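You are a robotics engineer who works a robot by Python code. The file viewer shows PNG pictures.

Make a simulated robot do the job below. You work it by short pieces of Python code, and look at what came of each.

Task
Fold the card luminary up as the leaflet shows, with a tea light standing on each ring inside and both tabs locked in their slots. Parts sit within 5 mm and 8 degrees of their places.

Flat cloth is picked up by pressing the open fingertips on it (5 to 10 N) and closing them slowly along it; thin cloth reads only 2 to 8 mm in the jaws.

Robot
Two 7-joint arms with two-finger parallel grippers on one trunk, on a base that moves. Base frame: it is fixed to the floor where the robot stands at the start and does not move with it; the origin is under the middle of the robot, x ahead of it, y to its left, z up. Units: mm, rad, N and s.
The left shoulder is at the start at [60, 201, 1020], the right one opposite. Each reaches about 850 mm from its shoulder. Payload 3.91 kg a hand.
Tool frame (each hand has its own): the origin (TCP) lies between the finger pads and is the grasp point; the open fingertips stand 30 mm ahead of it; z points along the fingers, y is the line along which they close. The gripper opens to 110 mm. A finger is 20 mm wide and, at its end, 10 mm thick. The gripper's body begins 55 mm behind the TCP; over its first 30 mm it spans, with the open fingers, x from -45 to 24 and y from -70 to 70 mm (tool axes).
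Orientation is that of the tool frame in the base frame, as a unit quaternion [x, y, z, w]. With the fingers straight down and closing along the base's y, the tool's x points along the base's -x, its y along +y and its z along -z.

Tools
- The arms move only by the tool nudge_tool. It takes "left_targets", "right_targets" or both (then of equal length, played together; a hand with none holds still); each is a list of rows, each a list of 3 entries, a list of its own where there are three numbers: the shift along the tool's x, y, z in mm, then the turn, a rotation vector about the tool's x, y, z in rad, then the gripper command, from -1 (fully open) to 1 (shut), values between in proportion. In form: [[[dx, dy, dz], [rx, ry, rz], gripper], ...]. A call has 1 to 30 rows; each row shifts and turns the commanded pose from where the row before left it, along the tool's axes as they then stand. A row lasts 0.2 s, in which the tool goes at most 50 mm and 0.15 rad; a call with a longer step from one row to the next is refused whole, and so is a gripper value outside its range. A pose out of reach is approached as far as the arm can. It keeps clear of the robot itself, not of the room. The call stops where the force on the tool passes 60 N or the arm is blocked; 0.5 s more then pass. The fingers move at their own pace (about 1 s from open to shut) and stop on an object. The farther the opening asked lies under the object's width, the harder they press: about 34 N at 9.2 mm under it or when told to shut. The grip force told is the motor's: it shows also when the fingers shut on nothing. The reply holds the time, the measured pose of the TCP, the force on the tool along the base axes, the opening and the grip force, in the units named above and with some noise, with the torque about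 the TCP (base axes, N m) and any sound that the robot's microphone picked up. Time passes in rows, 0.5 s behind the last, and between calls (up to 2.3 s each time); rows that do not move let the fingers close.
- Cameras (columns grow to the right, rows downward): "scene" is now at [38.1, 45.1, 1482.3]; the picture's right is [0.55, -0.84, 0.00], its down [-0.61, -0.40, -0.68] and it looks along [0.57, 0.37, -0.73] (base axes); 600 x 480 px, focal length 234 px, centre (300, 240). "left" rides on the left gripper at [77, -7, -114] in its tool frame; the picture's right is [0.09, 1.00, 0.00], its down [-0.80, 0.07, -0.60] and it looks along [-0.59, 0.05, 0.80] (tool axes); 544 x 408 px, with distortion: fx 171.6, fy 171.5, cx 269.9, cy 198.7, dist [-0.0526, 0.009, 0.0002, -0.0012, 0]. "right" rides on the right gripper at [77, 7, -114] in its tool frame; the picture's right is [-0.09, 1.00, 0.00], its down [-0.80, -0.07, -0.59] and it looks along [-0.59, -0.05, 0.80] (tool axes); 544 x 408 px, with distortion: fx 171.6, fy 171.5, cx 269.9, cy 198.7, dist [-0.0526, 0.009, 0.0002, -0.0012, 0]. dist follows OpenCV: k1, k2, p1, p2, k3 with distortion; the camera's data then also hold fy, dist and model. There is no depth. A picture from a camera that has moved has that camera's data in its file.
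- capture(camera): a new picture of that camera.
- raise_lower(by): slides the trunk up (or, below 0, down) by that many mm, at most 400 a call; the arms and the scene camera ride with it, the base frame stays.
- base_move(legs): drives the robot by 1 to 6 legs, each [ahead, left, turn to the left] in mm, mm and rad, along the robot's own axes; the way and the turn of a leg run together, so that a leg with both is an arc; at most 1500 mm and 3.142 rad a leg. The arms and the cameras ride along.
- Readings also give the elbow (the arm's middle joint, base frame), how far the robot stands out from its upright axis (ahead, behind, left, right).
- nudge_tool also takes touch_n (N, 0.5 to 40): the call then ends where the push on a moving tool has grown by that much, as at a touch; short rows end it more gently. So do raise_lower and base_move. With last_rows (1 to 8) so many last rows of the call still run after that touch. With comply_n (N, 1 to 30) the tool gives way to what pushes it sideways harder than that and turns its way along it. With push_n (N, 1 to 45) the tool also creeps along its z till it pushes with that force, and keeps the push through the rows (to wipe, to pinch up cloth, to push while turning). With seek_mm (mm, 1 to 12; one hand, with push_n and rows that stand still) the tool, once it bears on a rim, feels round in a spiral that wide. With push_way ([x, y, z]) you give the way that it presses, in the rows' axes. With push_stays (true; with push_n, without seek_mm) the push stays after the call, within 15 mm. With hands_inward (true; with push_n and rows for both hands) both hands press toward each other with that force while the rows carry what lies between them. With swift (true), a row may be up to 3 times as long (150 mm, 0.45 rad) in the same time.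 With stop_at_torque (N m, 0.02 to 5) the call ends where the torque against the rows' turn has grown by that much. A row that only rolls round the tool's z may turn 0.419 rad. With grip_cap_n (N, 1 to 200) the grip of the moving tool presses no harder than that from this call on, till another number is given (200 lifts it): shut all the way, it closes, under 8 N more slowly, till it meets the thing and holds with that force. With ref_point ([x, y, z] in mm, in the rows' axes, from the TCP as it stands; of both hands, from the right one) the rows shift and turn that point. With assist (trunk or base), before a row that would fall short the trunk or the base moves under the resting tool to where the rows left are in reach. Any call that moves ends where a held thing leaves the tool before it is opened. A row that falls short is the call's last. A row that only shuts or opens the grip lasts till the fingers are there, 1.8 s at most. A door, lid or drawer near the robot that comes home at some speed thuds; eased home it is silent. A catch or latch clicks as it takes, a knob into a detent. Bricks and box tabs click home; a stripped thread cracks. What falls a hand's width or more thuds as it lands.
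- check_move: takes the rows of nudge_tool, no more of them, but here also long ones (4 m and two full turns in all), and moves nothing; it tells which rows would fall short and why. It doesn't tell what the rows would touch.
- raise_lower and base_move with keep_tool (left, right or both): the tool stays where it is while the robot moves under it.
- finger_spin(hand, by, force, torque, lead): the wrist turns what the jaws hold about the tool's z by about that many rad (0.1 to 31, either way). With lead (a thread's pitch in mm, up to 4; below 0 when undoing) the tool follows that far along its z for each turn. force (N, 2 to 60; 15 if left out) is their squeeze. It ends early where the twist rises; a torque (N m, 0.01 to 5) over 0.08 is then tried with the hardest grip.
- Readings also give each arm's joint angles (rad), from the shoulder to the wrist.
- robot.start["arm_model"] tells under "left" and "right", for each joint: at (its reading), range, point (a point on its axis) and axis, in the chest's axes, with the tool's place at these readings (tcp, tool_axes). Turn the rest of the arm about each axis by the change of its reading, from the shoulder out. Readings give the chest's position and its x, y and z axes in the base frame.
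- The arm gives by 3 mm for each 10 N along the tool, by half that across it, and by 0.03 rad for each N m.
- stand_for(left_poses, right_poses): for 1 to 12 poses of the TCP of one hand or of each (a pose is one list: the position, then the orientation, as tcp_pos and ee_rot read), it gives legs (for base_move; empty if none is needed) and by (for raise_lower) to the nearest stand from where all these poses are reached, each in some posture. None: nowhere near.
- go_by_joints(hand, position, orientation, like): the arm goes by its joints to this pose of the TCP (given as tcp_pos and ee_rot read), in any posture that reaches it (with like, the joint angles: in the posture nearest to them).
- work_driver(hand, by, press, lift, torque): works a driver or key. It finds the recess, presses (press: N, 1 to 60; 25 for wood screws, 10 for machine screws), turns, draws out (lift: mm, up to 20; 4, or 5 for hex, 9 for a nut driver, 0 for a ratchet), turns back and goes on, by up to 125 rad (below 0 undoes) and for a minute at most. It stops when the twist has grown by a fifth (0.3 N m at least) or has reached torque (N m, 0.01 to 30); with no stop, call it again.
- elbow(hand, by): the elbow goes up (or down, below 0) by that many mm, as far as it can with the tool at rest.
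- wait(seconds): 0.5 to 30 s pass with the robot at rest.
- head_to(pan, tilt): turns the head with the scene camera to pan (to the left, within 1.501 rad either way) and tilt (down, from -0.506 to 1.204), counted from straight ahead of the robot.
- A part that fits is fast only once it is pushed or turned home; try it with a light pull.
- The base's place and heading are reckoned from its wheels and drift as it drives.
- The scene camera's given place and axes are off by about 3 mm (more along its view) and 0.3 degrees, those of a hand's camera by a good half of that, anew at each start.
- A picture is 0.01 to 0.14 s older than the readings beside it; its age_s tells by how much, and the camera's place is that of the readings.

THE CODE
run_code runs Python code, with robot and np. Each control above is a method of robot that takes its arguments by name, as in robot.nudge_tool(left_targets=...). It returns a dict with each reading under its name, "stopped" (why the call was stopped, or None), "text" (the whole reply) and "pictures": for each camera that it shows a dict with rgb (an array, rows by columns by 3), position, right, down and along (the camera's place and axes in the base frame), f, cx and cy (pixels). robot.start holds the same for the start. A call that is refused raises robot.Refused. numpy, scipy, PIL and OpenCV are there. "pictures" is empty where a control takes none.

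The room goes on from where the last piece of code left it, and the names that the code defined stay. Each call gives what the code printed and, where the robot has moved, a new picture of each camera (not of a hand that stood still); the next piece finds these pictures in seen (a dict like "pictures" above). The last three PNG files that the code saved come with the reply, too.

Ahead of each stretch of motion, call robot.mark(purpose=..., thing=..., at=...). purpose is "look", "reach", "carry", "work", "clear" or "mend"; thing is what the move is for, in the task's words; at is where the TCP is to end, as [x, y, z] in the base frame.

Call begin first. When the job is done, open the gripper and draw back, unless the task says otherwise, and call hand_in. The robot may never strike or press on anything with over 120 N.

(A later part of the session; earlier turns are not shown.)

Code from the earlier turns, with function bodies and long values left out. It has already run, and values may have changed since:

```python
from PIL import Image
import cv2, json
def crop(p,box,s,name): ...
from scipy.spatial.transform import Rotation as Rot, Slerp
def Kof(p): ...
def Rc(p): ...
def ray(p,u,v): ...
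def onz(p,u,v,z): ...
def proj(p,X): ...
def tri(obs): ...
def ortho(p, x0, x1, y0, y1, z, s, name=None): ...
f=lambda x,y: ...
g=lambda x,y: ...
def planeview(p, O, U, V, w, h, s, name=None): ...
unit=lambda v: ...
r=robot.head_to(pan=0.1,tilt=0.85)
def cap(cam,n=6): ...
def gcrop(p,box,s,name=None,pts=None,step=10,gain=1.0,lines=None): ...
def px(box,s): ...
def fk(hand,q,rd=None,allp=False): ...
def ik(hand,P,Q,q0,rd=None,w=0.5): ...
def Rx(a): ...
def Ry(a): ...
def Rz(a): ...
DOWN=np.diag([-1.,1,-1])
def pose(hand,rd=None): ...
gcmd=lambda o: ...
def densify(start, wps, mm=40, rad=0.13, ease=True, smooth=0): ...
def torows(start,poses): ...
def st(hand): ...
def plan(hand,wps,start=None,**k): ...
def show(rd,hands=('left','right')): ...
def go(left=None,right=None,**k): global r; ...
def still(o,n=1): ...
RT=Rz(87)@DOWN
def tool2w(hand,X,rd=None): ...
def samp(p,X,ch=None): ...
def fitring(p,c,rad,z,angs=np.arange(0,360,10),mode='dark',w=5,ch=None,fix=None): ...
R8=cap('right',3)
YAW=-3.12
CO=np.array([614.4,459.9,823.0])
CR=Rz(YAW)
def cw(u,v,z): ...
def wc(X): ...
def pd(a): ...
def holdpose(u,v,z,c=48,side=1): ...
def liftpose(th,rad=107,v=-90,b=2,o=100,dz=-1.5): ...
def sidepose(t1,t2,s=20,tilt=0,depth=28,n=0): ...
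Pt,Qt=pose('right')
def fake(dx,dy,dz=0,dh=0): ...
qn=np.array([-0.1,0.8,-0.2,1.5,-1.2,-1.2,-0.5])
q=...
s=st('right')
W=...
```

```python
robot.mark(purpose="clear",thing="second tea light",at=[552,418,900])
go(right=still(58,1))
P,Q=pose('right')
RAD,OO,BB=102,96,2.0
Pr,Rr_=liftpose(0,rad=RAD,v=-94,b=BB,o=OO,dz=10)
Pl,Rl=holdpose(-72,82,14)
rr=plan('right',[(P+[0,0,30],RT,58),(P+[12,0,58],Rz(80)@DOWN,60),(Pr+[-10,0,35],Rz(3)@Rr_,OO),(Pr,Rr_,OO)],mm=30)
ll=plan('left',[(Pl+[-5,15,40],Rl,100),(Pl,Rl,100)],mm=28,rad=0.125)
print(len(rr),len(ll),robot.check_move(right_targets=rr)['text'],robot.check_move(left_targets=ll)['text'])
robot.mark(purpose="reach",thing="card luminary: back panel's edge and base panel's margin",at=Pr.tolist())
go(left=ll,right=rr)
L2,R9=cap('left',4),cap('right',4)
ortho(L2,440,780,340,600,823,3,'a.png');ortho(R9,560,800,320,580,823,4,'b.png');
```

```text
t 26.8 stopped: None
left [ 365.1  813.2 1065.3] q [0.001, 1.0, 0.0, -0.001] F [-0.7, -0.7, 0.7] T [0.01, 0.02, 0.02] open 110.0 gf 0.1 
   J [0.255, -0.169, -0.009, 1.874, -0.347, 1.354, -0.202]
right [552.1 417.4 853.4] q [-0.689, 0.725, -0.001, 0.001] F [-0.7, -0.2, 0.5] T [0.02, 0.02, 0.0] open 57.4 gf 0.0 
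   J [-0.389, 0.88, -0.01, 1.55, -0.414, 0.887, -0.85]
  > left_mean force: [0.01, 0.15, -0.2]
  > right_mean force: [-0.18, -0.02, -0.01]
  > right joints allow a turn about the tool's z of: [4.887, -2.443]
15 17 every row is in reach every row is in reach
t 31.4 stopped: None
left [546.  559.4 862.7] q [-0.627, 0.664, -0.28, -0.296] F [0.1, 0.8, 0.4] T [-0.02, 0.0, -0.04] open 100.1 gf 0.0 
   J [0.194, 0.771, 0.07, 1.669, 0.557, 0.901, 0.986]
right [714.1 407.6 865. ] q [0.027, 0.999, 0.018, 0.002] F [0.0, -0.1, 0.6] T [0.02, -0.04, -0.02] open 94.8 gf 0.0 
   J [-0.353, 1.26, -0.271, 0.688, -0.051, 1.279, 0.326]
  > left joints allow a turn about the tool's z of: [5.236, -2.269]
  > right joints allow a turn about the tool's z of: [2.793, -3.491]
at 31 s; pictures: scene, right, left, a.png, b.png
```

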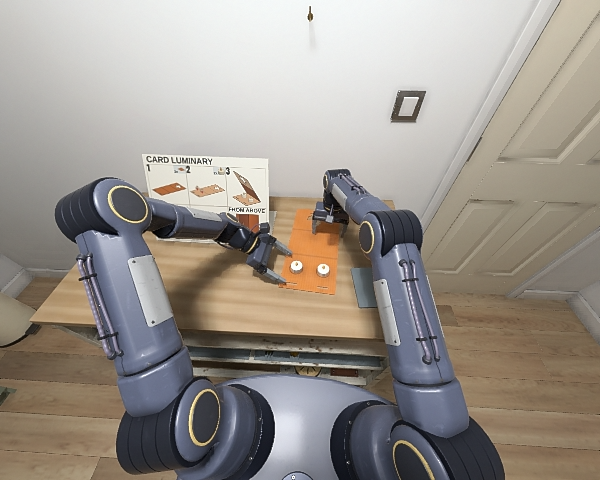

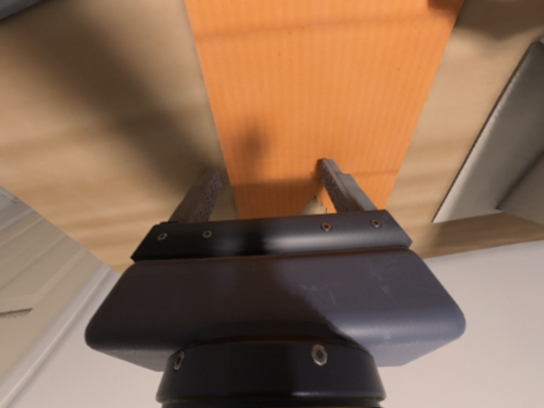

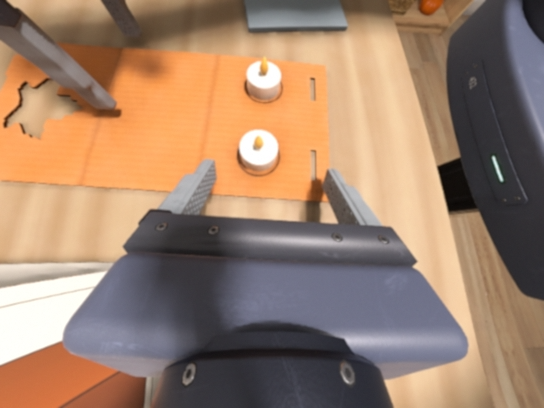

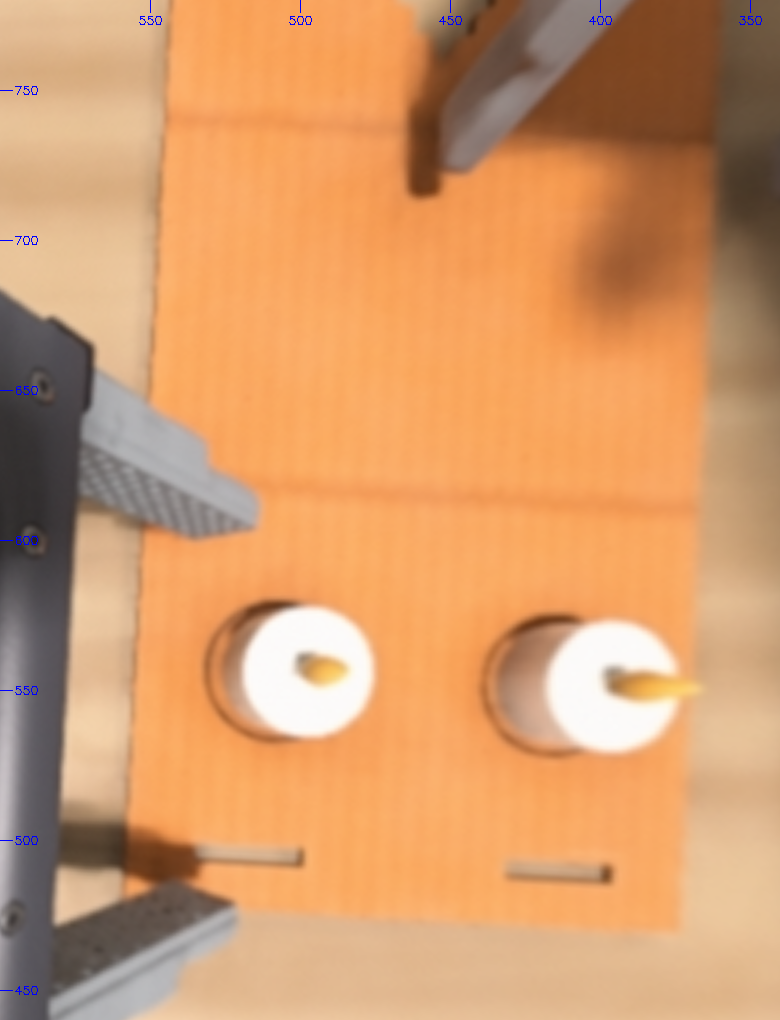

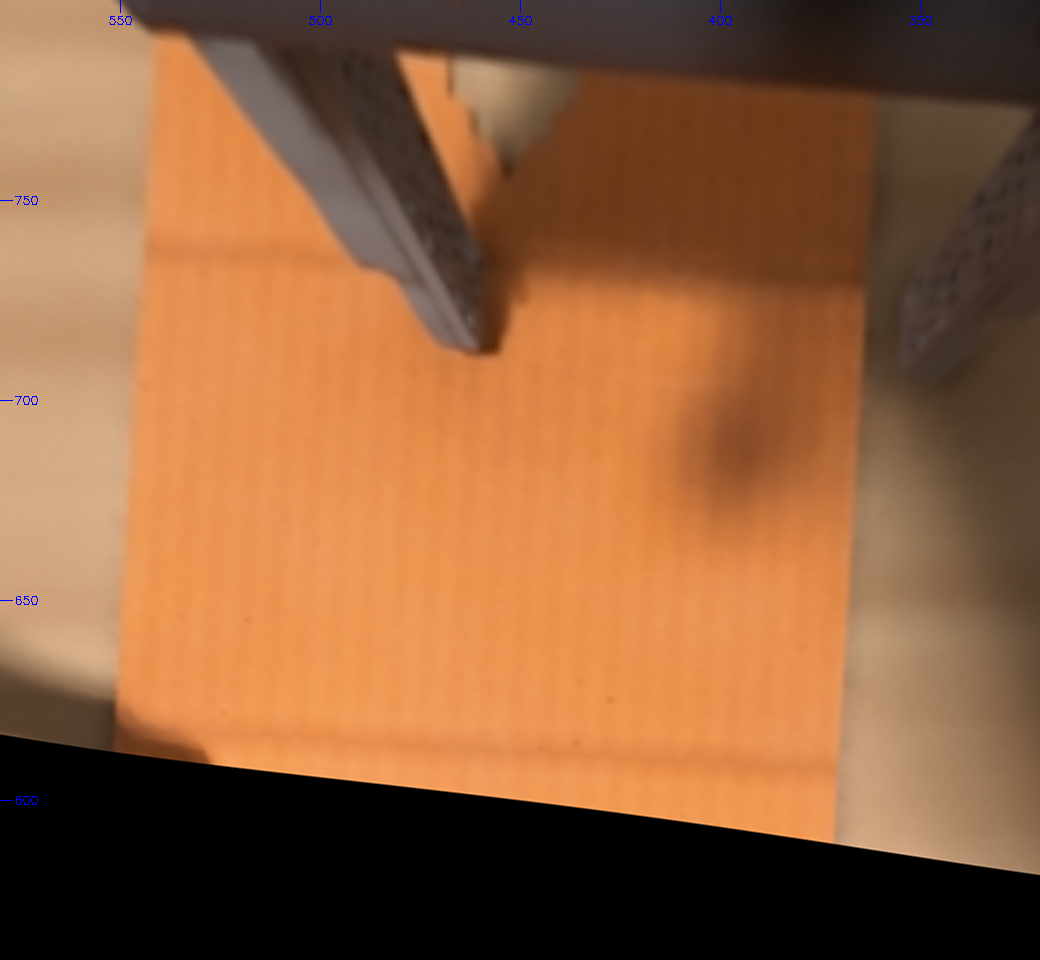

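```python
Pl,Rl=holdpose(-71.5,82,-3)
robot.mark(purpose="work",thing="hold the card's base panel down",at=(Pl+[0,0,3]).tolist())
go(left=plan('left',[(Pl+[0,0,8],Rl,100),(Pl,Rl,100)],mm=2.5,ease=False),touch_n=3)
print(wc(tool2w('left',[[-10,55,30],[-10,-55,30]])))
P,Q=pose('left')
go(left=still(100,5),push_n=24,push_way=(Q.T@[0,0,-1]).tolist(),push_stays=True)
print(wc(tool2w('left',[[-10,55,30],[-10,-55,30]])))
```

```text
t 33.6 stopped: stopped in row 7 (left hand): the force on the tool changed by as much as was asked; the commanded pose now lies on the row's line, as far along as the tool got
left [549.1 561.9 851.4] q [-0.627, 0.664, -0.28, -0.296] F [0.2, -0.6, 0.1] T [0.0, -0.02, 0.02] open 100.1 gf 0.1 
   J [0.208, 0.805, 0.068, 1.653, 0.557, 0.894, 0.965]
right [714.1 407.6 864.9] q [0.027, 0.999, 0.018, 0.002] F [0.4, 0.0, -0.4] T [0.03, -0.01, -0.02] open 94.8 gf 0.1 
   J [-0.353, 1.26, -0.271, 0.688, -0.051, 1.279, 0.326]
  > left joints allow a turn about the tool's z of: [5.236, -2.269]
  > stopped in row 7 (left hand): the force on the tool changed by as much as was asked; the commanded pose now lies on the row's line, as far along as the tool got
[[-125.78   82.79    0.88]
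 [ -15.78   82.51    0.95]]
t 34.8 stopped: None
left [551.2 561.5 850.5] q [-0.623, 0.662, -0.285, -0.303] F [-0.9, 0.1, 23.4] T [-0.42, 0.14, -0.02] open 100.1 gf 0.1 
   J [0.218, 0.819, 0.075, 1.637, 0.565, 0.906, 0.955]
right [713.6 407.2 864.6] q [0.027, 0.999, 0.018, 0.002] F [-0.9, 0.0, -0.4] T [0.01, 0.02, -0.03] open 94.8 gf 0.1 
   J [-0.351, 1.264, -0.271, 0.681, -0.051, 1.283, 0.325]
  > left_mean force: [-0.2, -0.05, 19.13]
  > right_mean force: [0.13, 0.3, -0.04]
  > left joints allow a turn about the tool's z of: [5.061, -2.269]
[[-123.74   82.19    0.33]
 [ -13.74   81.5     0.31]]
at 35 s; pictures: scene, left
```

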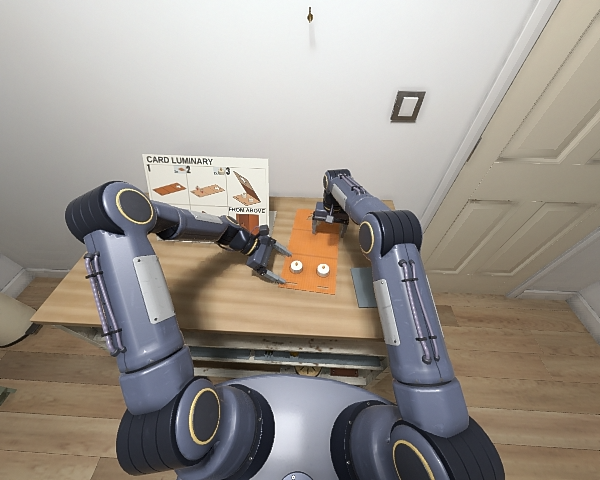

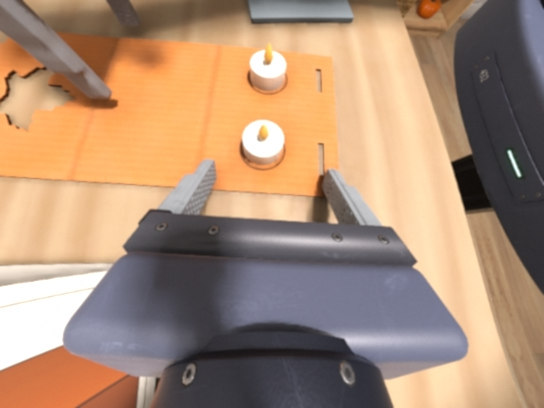

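```python
def tips():
    o=r['right_opening']/2
    T=wc(tool2w('right',[[10,-o,30],[-10,-o,30],[0,o,30]])); print('pad near/far corner, other finger:',T[0],T[1],T[2],' r',np.hypot(T[:2,0].mean(),T[:2,2].mean()).round(1),'ang',np.degrees(np.arctan2(T[:2,2].mean(),T[:2,0].mean())).round(1)); return T
OO=94.8
Pr,Rr_=liftpose(0,rad=RAD,v=-93.5,b=BB,o=OO,dz=-4)
robot.mark(purpose="reach",thing="back panel's edge",at=(Pr+[0,3.5,2.5]).tolist())
go(right=plan('right',[(Pr+[0,0,7],Rr_,96),(Pr,Rr_,96)],mm=1.5,ease=False),touch_n=2.5); tips()
```

```text
t 37.6 stopped: stopped in row 10 (right hand): the force on the tool changed by as much as was asked; the commanded pose now lies on the row's line, as far along as the tool got
left [551.1 561.8 850.4] q [-0.624, 0.662, -0.285, -0.302] F [0.2, -1.3, 24.9] T [-0.42, 0.17, -0.02] open 100.1 gf 0.2 
   J [0.22, 0.819, 0.075, 1.637, 0.565, 0.906, 0.953]
right [713.3 407.  852. ] q [0.027, 0.999, 0.018, 0.002] F [-0.2, 0.9, 0.2] T [0.03, 0.06, 0.0] open 94.8 gf 0.1 
   J [-0.347, 1.278, -0.271, 0.693, -0.051, 1.258, 0.326]
  > right joints allow a turn about the tool's z of: [2.793, -3.491]
  > stopped in row 10 (right hand): the force on the tool changed by as much as was asked; the commanded pose now lies on the row's line, as far along as the tool got
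pad near/far corner, other finger: [ 91.75 -93.73  -2.72] [111.75 -93.72  -2.66] [101.7    1.01   0.73]  r 101.8 ang -1.5
at 38 s; pictures: scene, right
```

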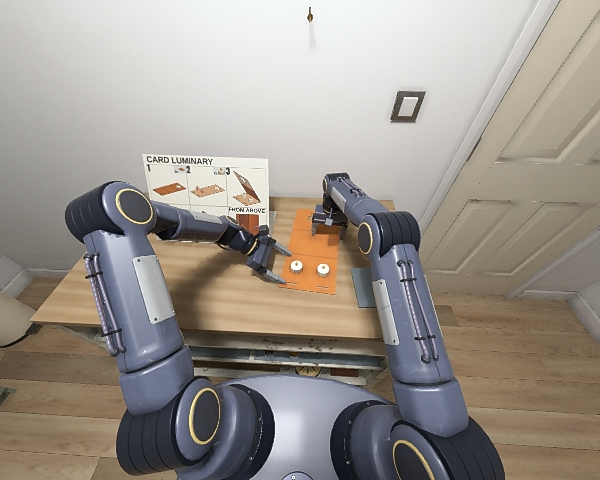

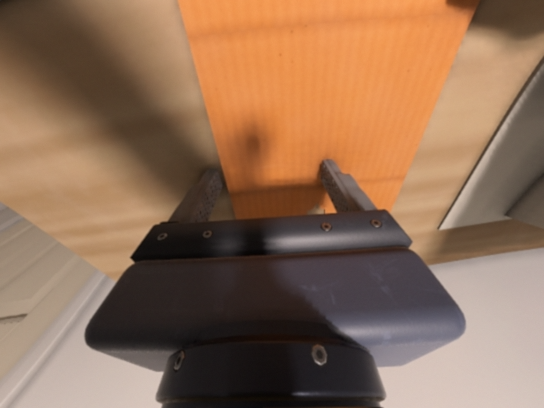

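```python
L3,R10=cap('left',4),cap('right',4)
gcrop(L3,(0,0,170,130),7,'a.png',pts=tool2w('right',[[10,-47.4,30],[-10,-47.4,30],[10,47.4,30],[10,57.4,30],[-10,57.4,30]]),gain=1.1);gcrop(R10,(180,130,370,225),8,'b.png',gain=1.8)
print(robot.capture(camera='left')['text'])
```

```text
taken
at 38 s; pictures: a.png, b.png
```

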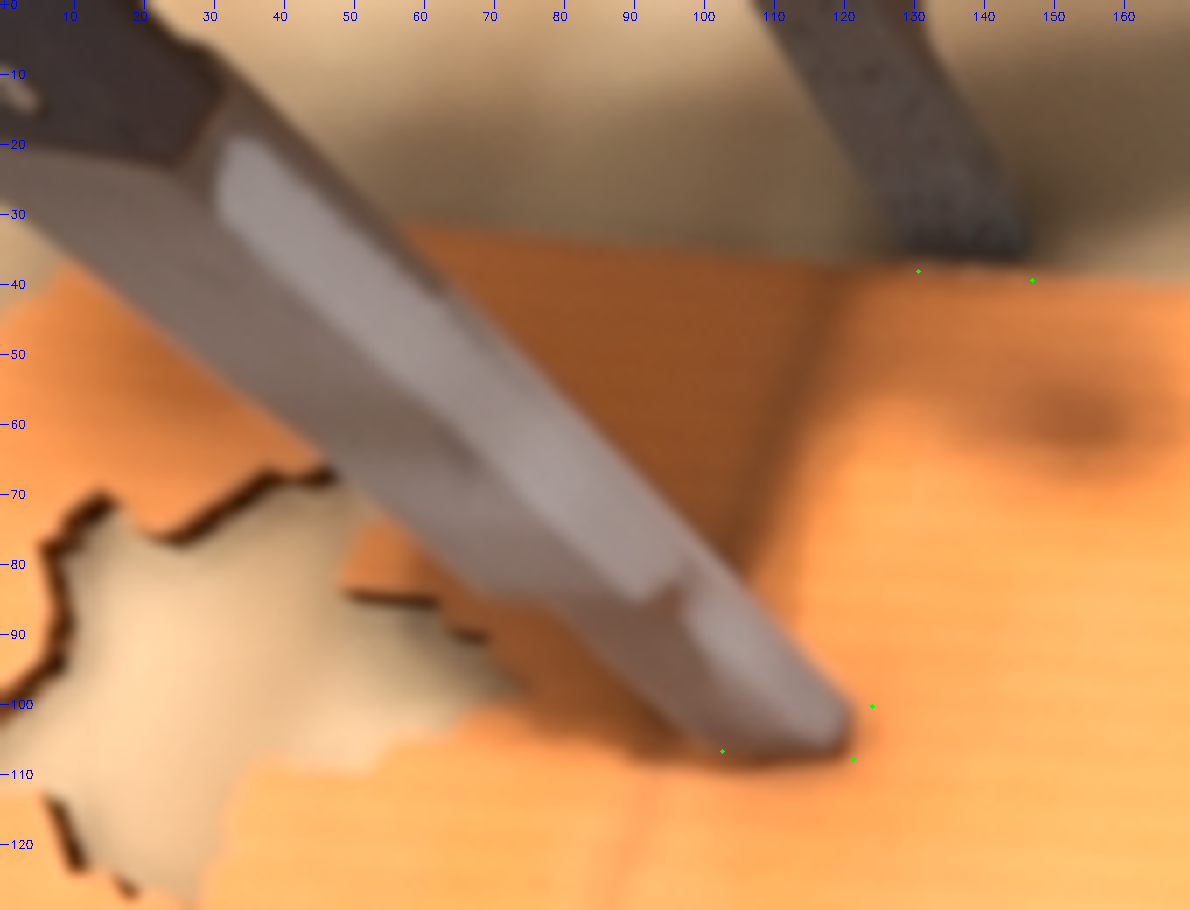

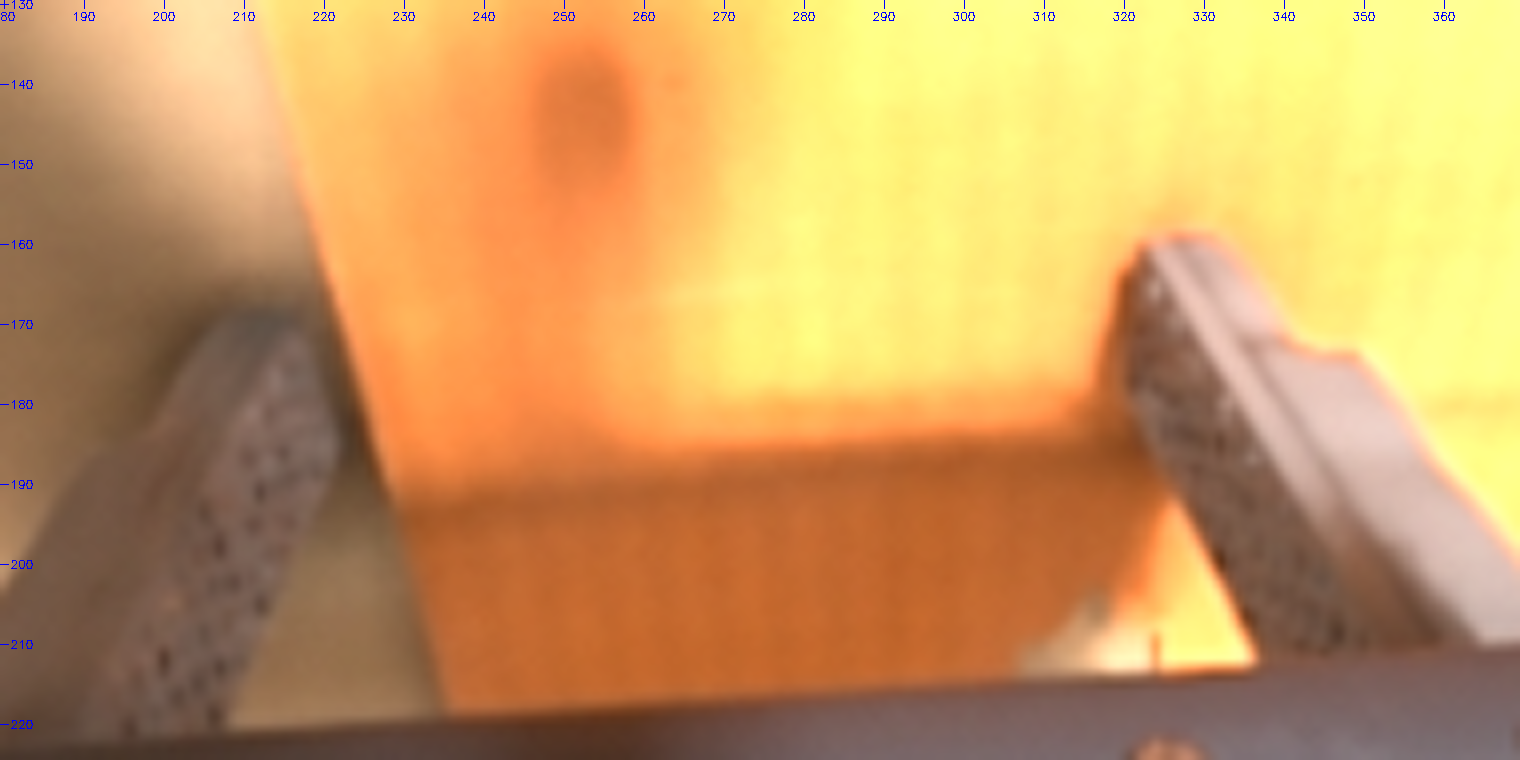

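```python
robot.mark(purpose="work",thing="lift the back panel by its edge",at=liftpose(60,rad=RAD,b=3,o=OO)[0].tolist())
BB=2.8
A=liftpose(0,rad=101.8,v=-92.5,b=BB,o=OO,dz=-3.2); B=liftpose(0,rad=101.8,v=-86,b=BB,o=OO,dz=-3.2)
go(right=plan('right',[(*A,96),(*B,96)],mm=0.8,ease=False),touch_n=7); tips()
r=robot.wait(seconds=0.5); show(r)
R10=cap('right',3);gcrop(R10,(180,130,370,225),8,'b.png',gain=1.5);
```

```text
t 39.8 stopped: None
left [551.2 561.4 850.4] q [-0.624, 0.662, -0.285, -0.302] F [-0.4, 0.0, 24.8] T [-0.37, 0.22, -0.03] open 100.1 gf 0.2 
   J [0.218, 0.819, 0.075, 1.637, 0.565, 0.904, 0.955]
right [713.2 411.6 854.6] q [0.027, 0.999, 0.023, 0.0] F [0.9, -2.4, 0.5] T [-0.1, -0.01, 0.06] open 95.0 gf 1.0 
   J [-0.347, 1.286, -0.264, 0.674, -0.045, 1.269, 0.328]
  > right joints allow a turn about the tool's z of: [2.793, -3.491]
pad near/far corner, other finger: [ 91.26 -88.93  -0.54] [111.26 -88.92  -0.57] [101.23   5.98   3.82]  r 101.3 ang -0.3
t 40.3 stopped: None
left [551.2 561.4 850.4] q [-0.624, 0.662, -0.285, -0.302] F [0.2, 0.8, 24.3] T [-0.37, 0.18, 0.0] open 100.1 gf 0.1 
   J [0.218, 0.819, 0.075, 1.637, 0.565, 0.904, 0.955]
right [713.2 411.6 854.6] q [0.027, 0.999, 0.023, 0.0] F [1.7, -3.6, -1.1] T [-0.13, -0.03, 0.07] open 95.0 gf 1.0 
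   J [-0.347, 1.286, -0.262, 0.674, -0.045, 1.267, 0.328]
  > left_mean force: [-0.71, 0.51, 25.01]
  > right_mean force: [1.01, -2.84, 0.03]
at 40 s; pictures: scene, right, b.png
```

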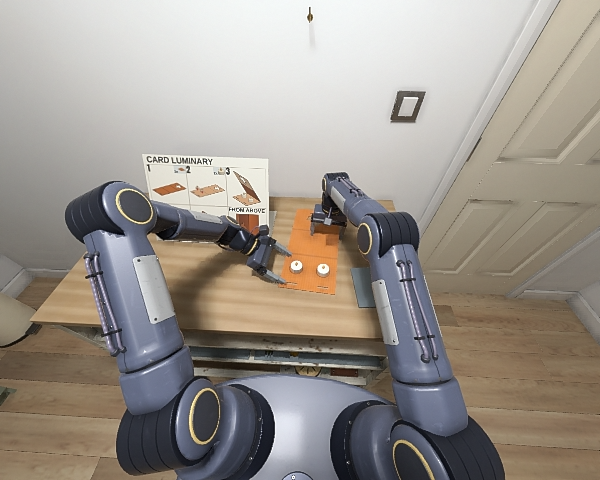

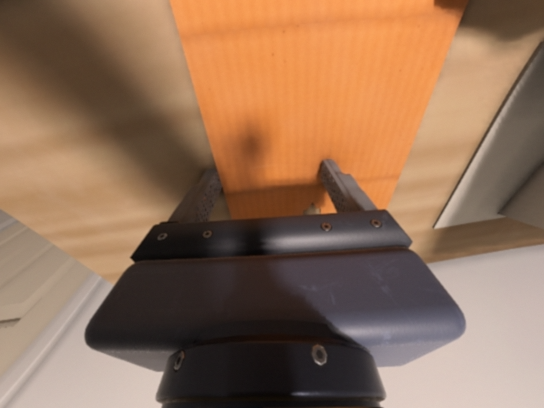

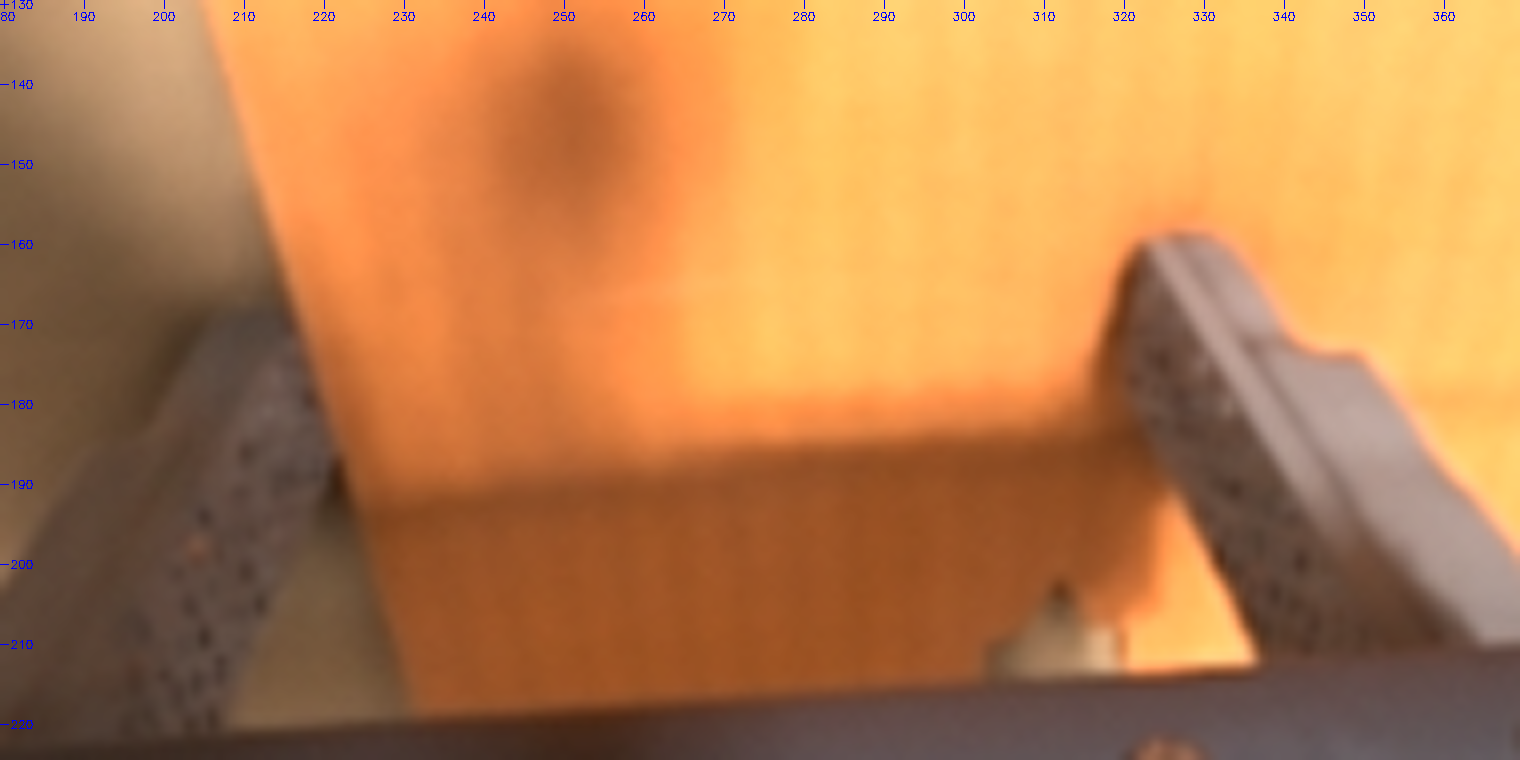

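```python
L4=cap('left',4)
def shift(p,q,box):
    a=np.asarray(p['rgb'],np.float32).mean(2);b=np.asarray(q['rgb'],np.float32).mean(2)
    M=np.array([[1,0,box[0]],[0,1,box[1]]],np.float32)
    try:
        cc,M=cv2.findTransformECC(a[box[1]:box[3],box[0]:box[2]].copy(),b,M,cv2.MOTION_TRANSLATION,(3,100,1e-6),None,3)
    except Exception as e: return None
    return (M[:,2]-box[:2]).round(2),round(cc,3)
print('leaf',shift(L3,L4,(2,75,45,135)),'mat',shift(L3,L4,(240,5,365,35)),'light',shift(L3,L4,(240,40,335,100)))
a=gcrop(L3,(0,0,170,130),5,gain=1.1);b=gcrop(L4,(0,0,170,130),5,gain=1.1);Image.fromarray(np.hstack([a,b])).save('a.png')
print(proj(L4,[cw(200,0,0),cw(200,0,1),cw(200,1,0)]))
```

```text
leaf (array([-0.23,  0.53]), 0.994) mat (array([-0.02, -0.01]), 0.999) light (array([0.07, 0.2 ]), 0.999)
[[22.94 93.  ]
 [21.59 92.2 ]
 [22.57 93.77]]
at 40 s; pictures: a.png
```

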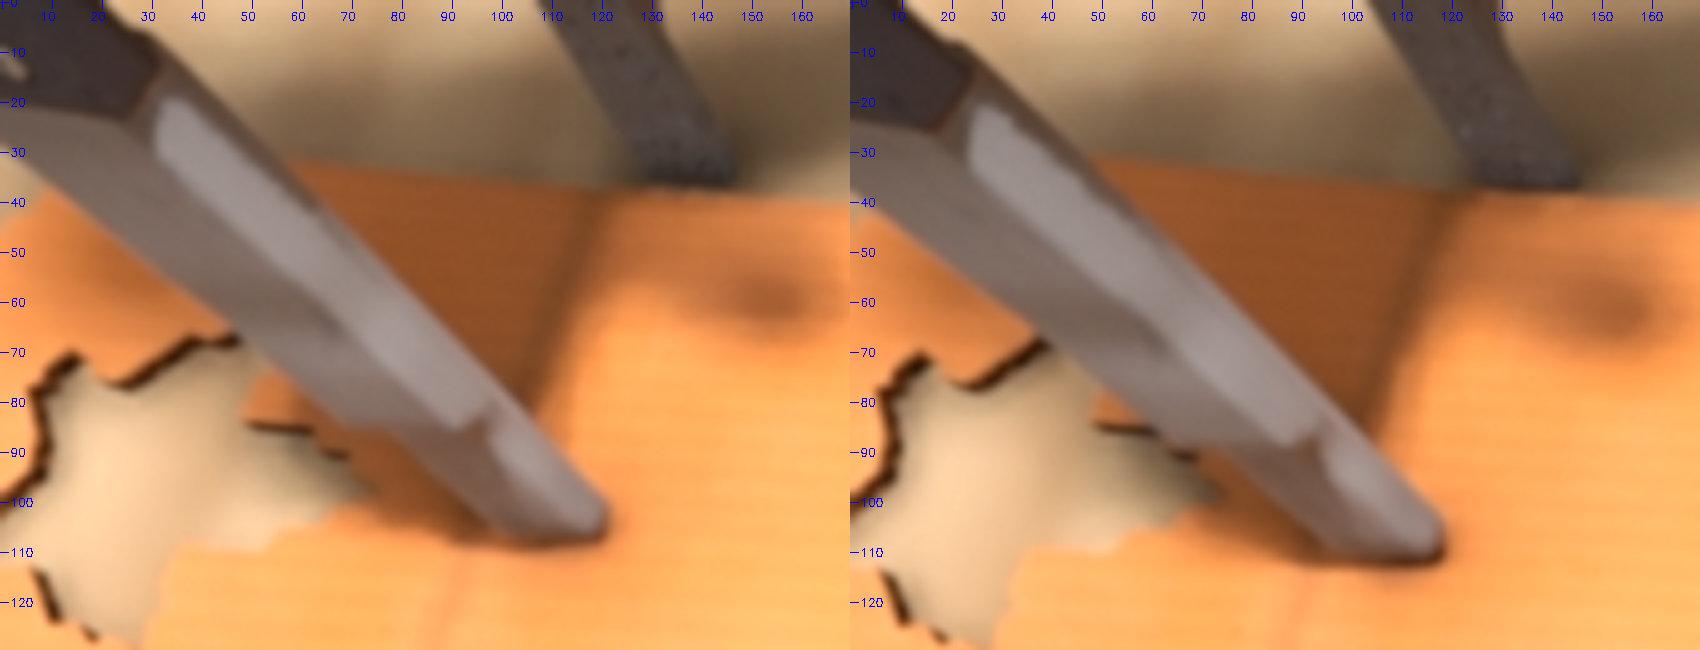

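```python
def wrows(hand,d,n,o):
    P,Q=pose(hand); return [[(Q.T@np.array(d,float)/n).tolist(),[0,0,0],gcmd(o)] for i in range(n)]
print(shift(L3,L4,(97,84,120,105)),proj(L4,[cw(100,8,3),cw(100,8,4),cw(100,9,3)]))
go(right=wrows('right',[0,0,-3.2],3,96)+still(96,2)); tips();
```

```text
(array([-3.13,  3.8 ]), 0.991) [[112.78 104.  ]
 [112.03 103.3 ]
 [112.52 104.8 ]]
t 41.4 stopped: None
left [551.1 561.3 850.4] q [-0.624, 0.662, -0.285, -0.302] F [0.3, 0.3, 24.3] T [-0.37, 0.21, 0.03] open 100.1 gf 0.0 
   J [0.218, 0.82, 0.075, 1.637, 0.565, 0.904, 0.955]
right [714.9 412.9 852.1] q [0.028, 0.999, 0.017, 0.001] F [-0.4, -3.7, 6.7] T [-0.47, 0.04, 0.0] open 94.9 gf 2.1 
   J [-0.351, 1.295, -0.267, 0.663, -0.049, 1.274, 0.335]
  > left_mean force: [0.18, 0.19, 24.24]
  > right_mean force: [-0.12, -4.34, 6.28]
  > right joints allow a turn about the tool's z of: [2.793, -3.491]
pad near/far corner, other finger: [ 92.87 -87.85  -2.51] [112.87 -87.88  -2.49] [103.02   6.98   0.73]  r 102.9 ang -1.4
at 41 s; pictures: scene
```

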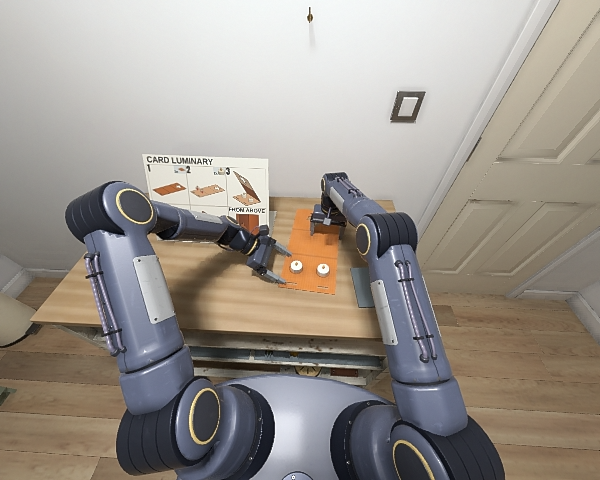

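```python
AX=CR@np.array([0,-1.,0])
def arcrows(hand,centre,steps,o,off=np.zeros(3)):
    P,Q=pose(hand); P=P+off; out=[];a=0
    for d in steps:
        a+=d; M=Rot.from_rotvec(AX*np.radians(a)).as_matrix(); out.append((centre+M@(P-centre),M@Q,o))
    return torows((P,Q),out)
P,Q=pose('right')
way=(Q.T@(-AX)).tolist()
go(right=still(96,1)+arcrows('right',cw(0,0,-0.5),[1.5,2.5,4,4,4,4,4],96),push_n=6.5,push_way=way,push_stays=True); tips();
```

```text
t 43.5 stopped: None
left [551.1 561.5 850.4] q [-0.624, 0.662, -0.285, -0.302] F [-0.8, -0.2, 25.4] T [-0.37, 0.14, 0.0] open 100.1 gf 0.1 
   J [0.218, 0.82, 0.075, 1.637, 0.565, 0.904, 0.955]
right [692.5 424.8 889.2] q [0.024, 0.978, 0.019, 0.207] F [0.1, 0.6, -0.3] T [0.0, 0.0, -0.01] open 94.4 gf 0.1 
   J [-0.583, 1.009, -0.408, 1.283, -0.166, 0.609, 0.503]
  > right joints allow a turn about the tool's z of: [3.142, -4.014]
pad near/far corner, other finger: [ 83.58 -76.41  32.53] [101.87 -76.51  40.61] [91.28 17.82 41.01]  r 99.7 ang 21.5
at 44 s; pictures: scene, right
```

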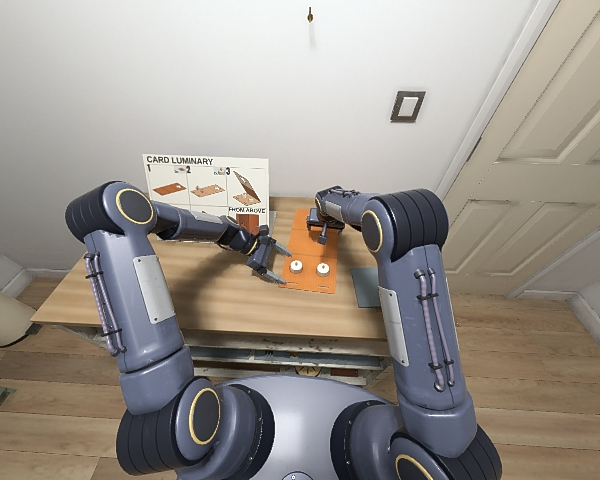

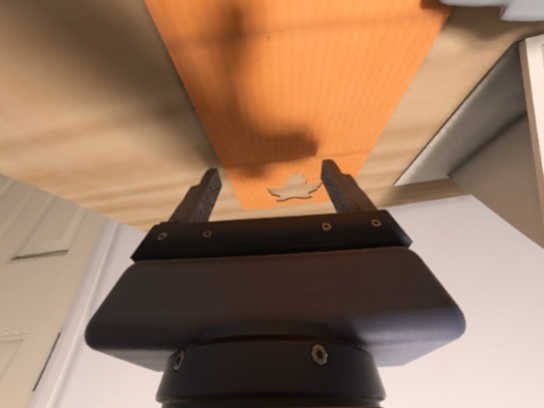

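```python
L5=cap('left',4);R11=cap('right',4)
print('leaf',shift(L3,L5,(2,75,45,135)),'mat',shift(L3,L5,(240,5,365,35)),'light',shift(L3,L5,(240,40,335,100)))
a=gcrop(L3,(0,0,350,210),3);b=gcrop(L5,(0,0,350,210),3);Image.fromarray(np.vstack([a,b])).save('a.png')
ortho(R11,600,900,320,580,823,3.5,'b.png');print(R11['position'],seen['right']['position'], tool2w('right',[77,7,-114]))
print(r['text'])
```

```text
leaf (array([-2.82,  3.03]), 0.952) mat (array([0.95, 0.11]), 0.823) light (array([-1.46,  1.08]), 0.92)
[576.3 433.2 962.5] [576.3 433.2 962.5] [[576.21 432.9  962.58]]
t: 43.5
left_tcp_pos: [551.1, 561.5, 850.4]
left_ee_rot: [-0.624, 0.662, -0.285, -0.302]
left_force: [-0.8, -0.2, 25.4]
left_still pressing with: 24
left_ft_torque: [-0.37, 0.14, 0.0]
left_opening: 100.1
left_grip_force: 0.1
left_joint angles: [0.218, 0.82, 0.075, 1.637, 0.565, 0.904, 0.955]
left_elbow: [360.5, 779.9, 1218.7]
right_tcp_pos: [692.5, 424.8, 889.2]
right_ee_rot: [0.024, 0.978, 0.019, 0.207]
right_force: [0.1, 0.6, -0.3]
right_still pressing with: 6.5
right_ft_torque: [0.0, 0.0, -0.01]
right_opening: 94.4
right_grip_force: 0.1
right_joint angles: [-0.583, 1.009, -0.408, 1.283, -0.166, 0.609, 0.503]
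right_elbow: [357.4, 330.2, 1242.2]
right joints allow a turn about the tool's z of: [3.142, -4.014]
trunk travel left (down, up): [-464.0, 126.0]
robot x, y, heading: [59.4, 449.1, -0.001]
stands out: [657.0, 287.0, 400.0, 297.0]
chest position: [61.7, 449.0, 1019.6]
chest axes: [[1.0, -0.0022, -0.0012], [0.0022, 1.0, -0.0005], [0.0012, 0.0005, 1.0]]
head pan, tilt: [0.101, 0.848]
at 44 s; pictures: a.png, b.png
```

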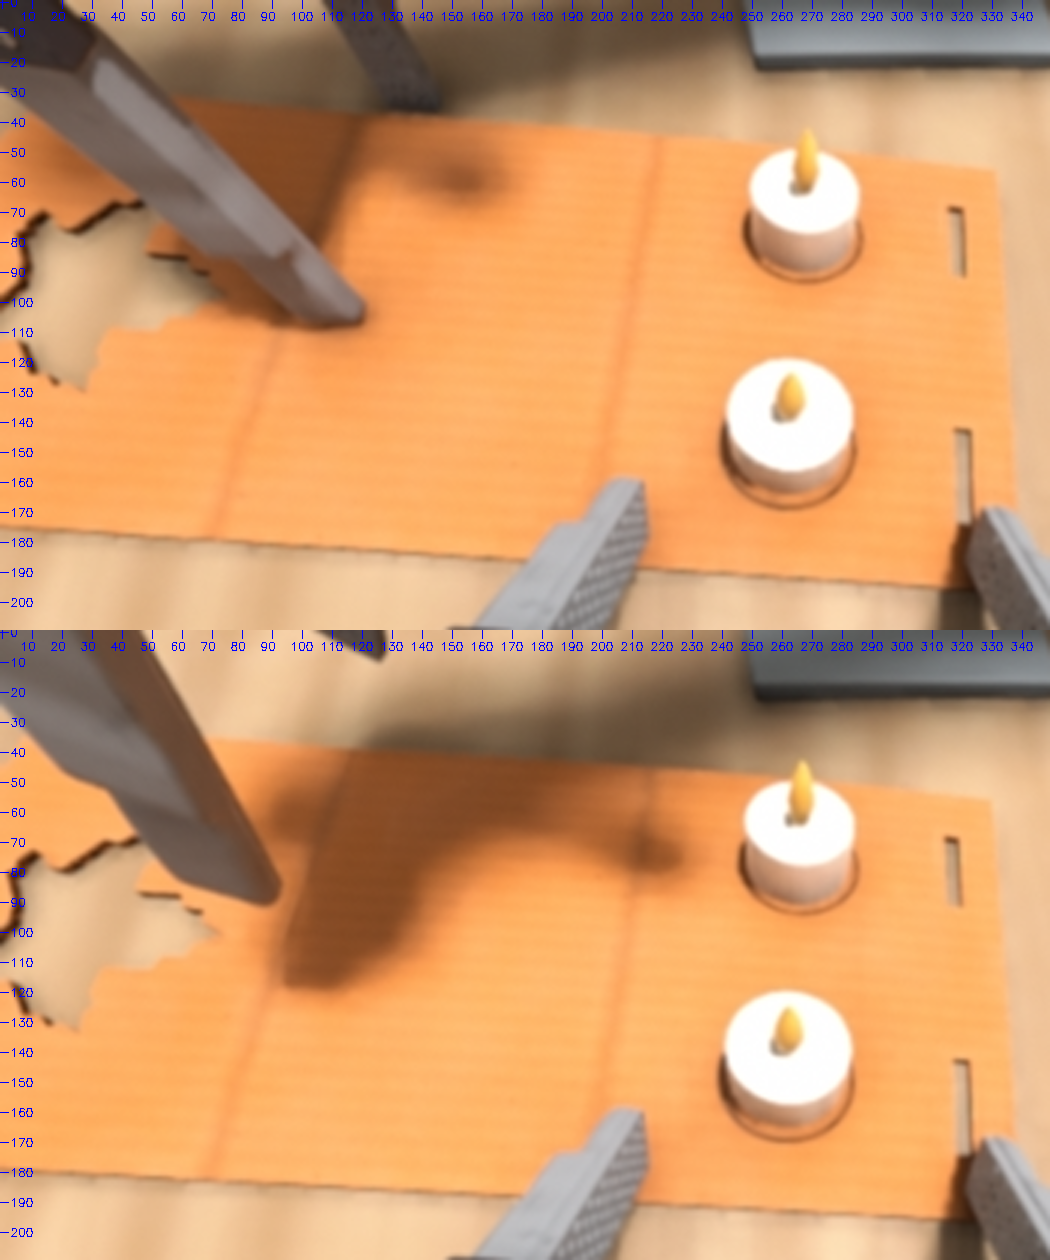

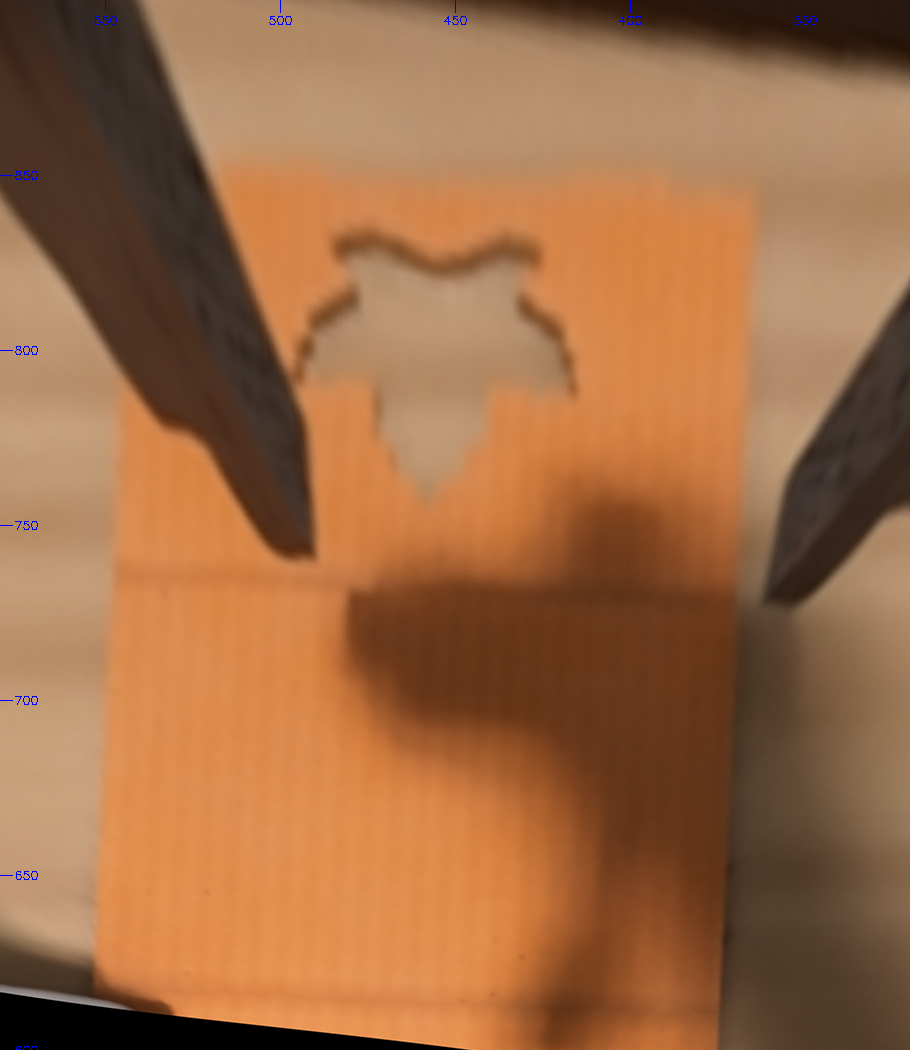

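```python
robot.mark(purpose="mend",thing="hold on the card's base panel",at=[550,561.5,850.4])
P,Q=pose('left')
go(left=wrows('left',[-0.9,0,0],1,100),push_n=24,push_way=(Q.T@[0,0,-1]).tolist(),push_stays=True)
for i in range(2):
    r=robot.wait(seconds=0.5); print(r['t'],r['left_mean force'],r['left_tcp_pos'],r['left_ft_torque'],r['right_tcp_pos'])
L6=cap('left',4)
print('leaf',shift(L5,L6,(2,75,45,135)),'mat',shift(L5,L6,(240,5,365,35)),'light',shift(L5,L6,(240,110,335,170)))
print('mat L3-L5',shift(L3,L5,(335,5,365,35)),'leaflet',shift(L3,L5,(10,250,80,340)))
```

```text
t 44.5 stopped: None
left [550.8 561.8 850.4] q [-0.625, 0.661, -0.286, -0.301] F [2.8, 0.4, 24.8] T [-0.39, 0.18, 0.03] open 100.0 gf 0.0 
   J [0.22, 0.819, 0.075, 1.639, 0.567, 0.902, 0.953]
right [693.9 429.6 888.8] q [0.024, 0.978, 0.019, 0.207] F [-0.8, 0.2, 0.3] T [-0.01, 0.0, -0.03] open 94.4 gf 0.0 
   J [-0.59, 1.018, -0.408, 1.271, -0.166, 0.616, 0.51]
  > left joints allow a turn about the tool's z of: [5.061, -2.269]
45.0 [1.86, -0.62, 24.19] [550.8, 561.9, 850.4] [-0.37, 0.18, 0.07] [694.1, 433.5, 889.0]
45.5 [2.09, -0.94, 24.45] [550.8, 561.9, 850.4] [-0.43, 0.2, 0.02] [693.9, 436.1, 888.6]
leaf (array([ 0.31, -0.31]), 0.912) mat (array([1.96, 0.31]), 0.943) light (array([-0.16, -0.44]), 0.998)
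mat L3-L5 (array([-0.05,  0.08]), 0.995) leaflet (array([-0.19,  0.54]), 0.997)
at 46 s; pictures: scene, right
```

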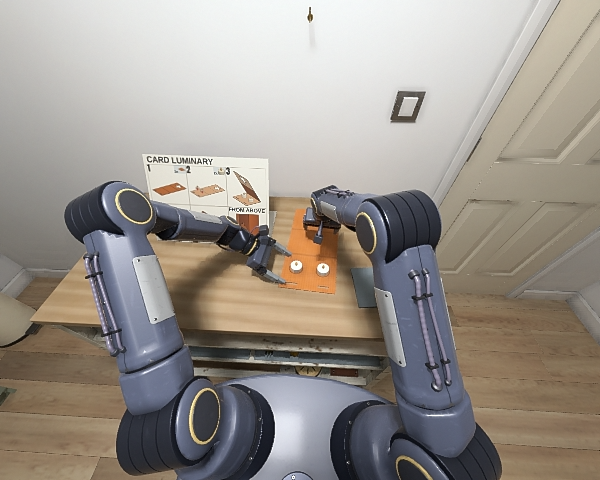

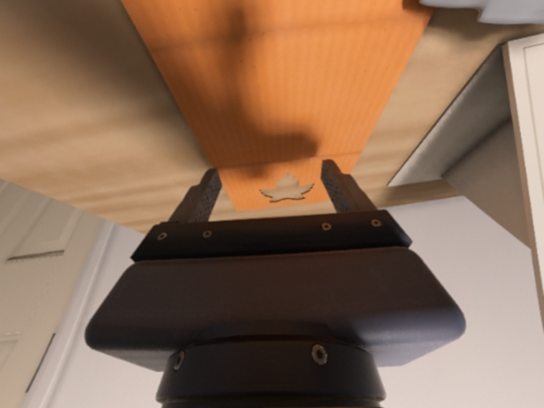

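```python
piv=cw(-124,82,0); YAW=-2.27; CR=Rz(YAW); CO=piv-CR@np.array([-124,82,0.]); AX=CR@np.array([0,-1.,0]); print(CO,cw(170,-16.5,0),cw(170,-90,0))
def pinchpose(u,v,z,p=15,b=0):
    R=CR@Ry(-p)@Rx(b)@DOWN
    return cw(u,v,z)-R@np.array([10,0,30]),R
def ptips():
    o=r['right_opening']/2
    T=wc(tool2w('right',[[10,-o,30],[10,o,30]])); m=T.mean(0); Q=pose('right')[1]; z=CR.T@Q[:,2]
    print('outer',T[0],'inner',T[1],'r',np.hypot(m[0],m[2]).round(1),'ang',np.degrees(np.arctan2(m[2],m[0])).round(1),'pitch',np.degrees(np.arctan2(z[0],-z[2])).round(1)); return T
A=pinchpose(167,-53.2,8)
robot.mark(purpose="mend",thing="card's leaf panel: pinch between window and edge",at=pinchpose(167,-53.2,-2.5)[0].tolist())
rows=plan('right',[(A[0]+[-8,0,8],A[1],90),(*A,90)],mm=25); print(robot.check_move(right_targets=rows)['text'])
go(right=rows); ptips()
R12=cap('right',4); ortho(R12,700,880,330,520,823,5,'b.png');
```

```text
[615.7  461.68 823.  ] [784.91 438.46 823.  ] [782.   365.02 823.  ]
every row is in reach
t 47.2 stopped: None
left [551.7 560.8 851.1] q [-0.625, 0.661, -0.286, -0.301] F [1.4, 0.0, 23.9] T [-0.36, 0.23, 0.02] open 100.1 gf 0.1 
   J [0.22, 0.817, 0.075, 1.642, 0.567, 0.902, 0.953]
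right [783.9 404.4 866. ] q [0.02, 0.991, -0.005, 0.129] F [0.6, 0.4, -0.7] T [0.01, 0.0, -0.03] open 91.6 gf 0.1 
   J [-0.335, 1.379, -0.319, 0.469, -0.115, 1.148, 0.33]
  > right joints allow a turn about the tool's z of: [2.793, -3.491]
outer [168.29 -96.52  11.66] inner [168.41  -4.92  11.22] r 168.7 ang 3.9 pitch 14.8
at 47 s; pictures: scene, right, b.png
```

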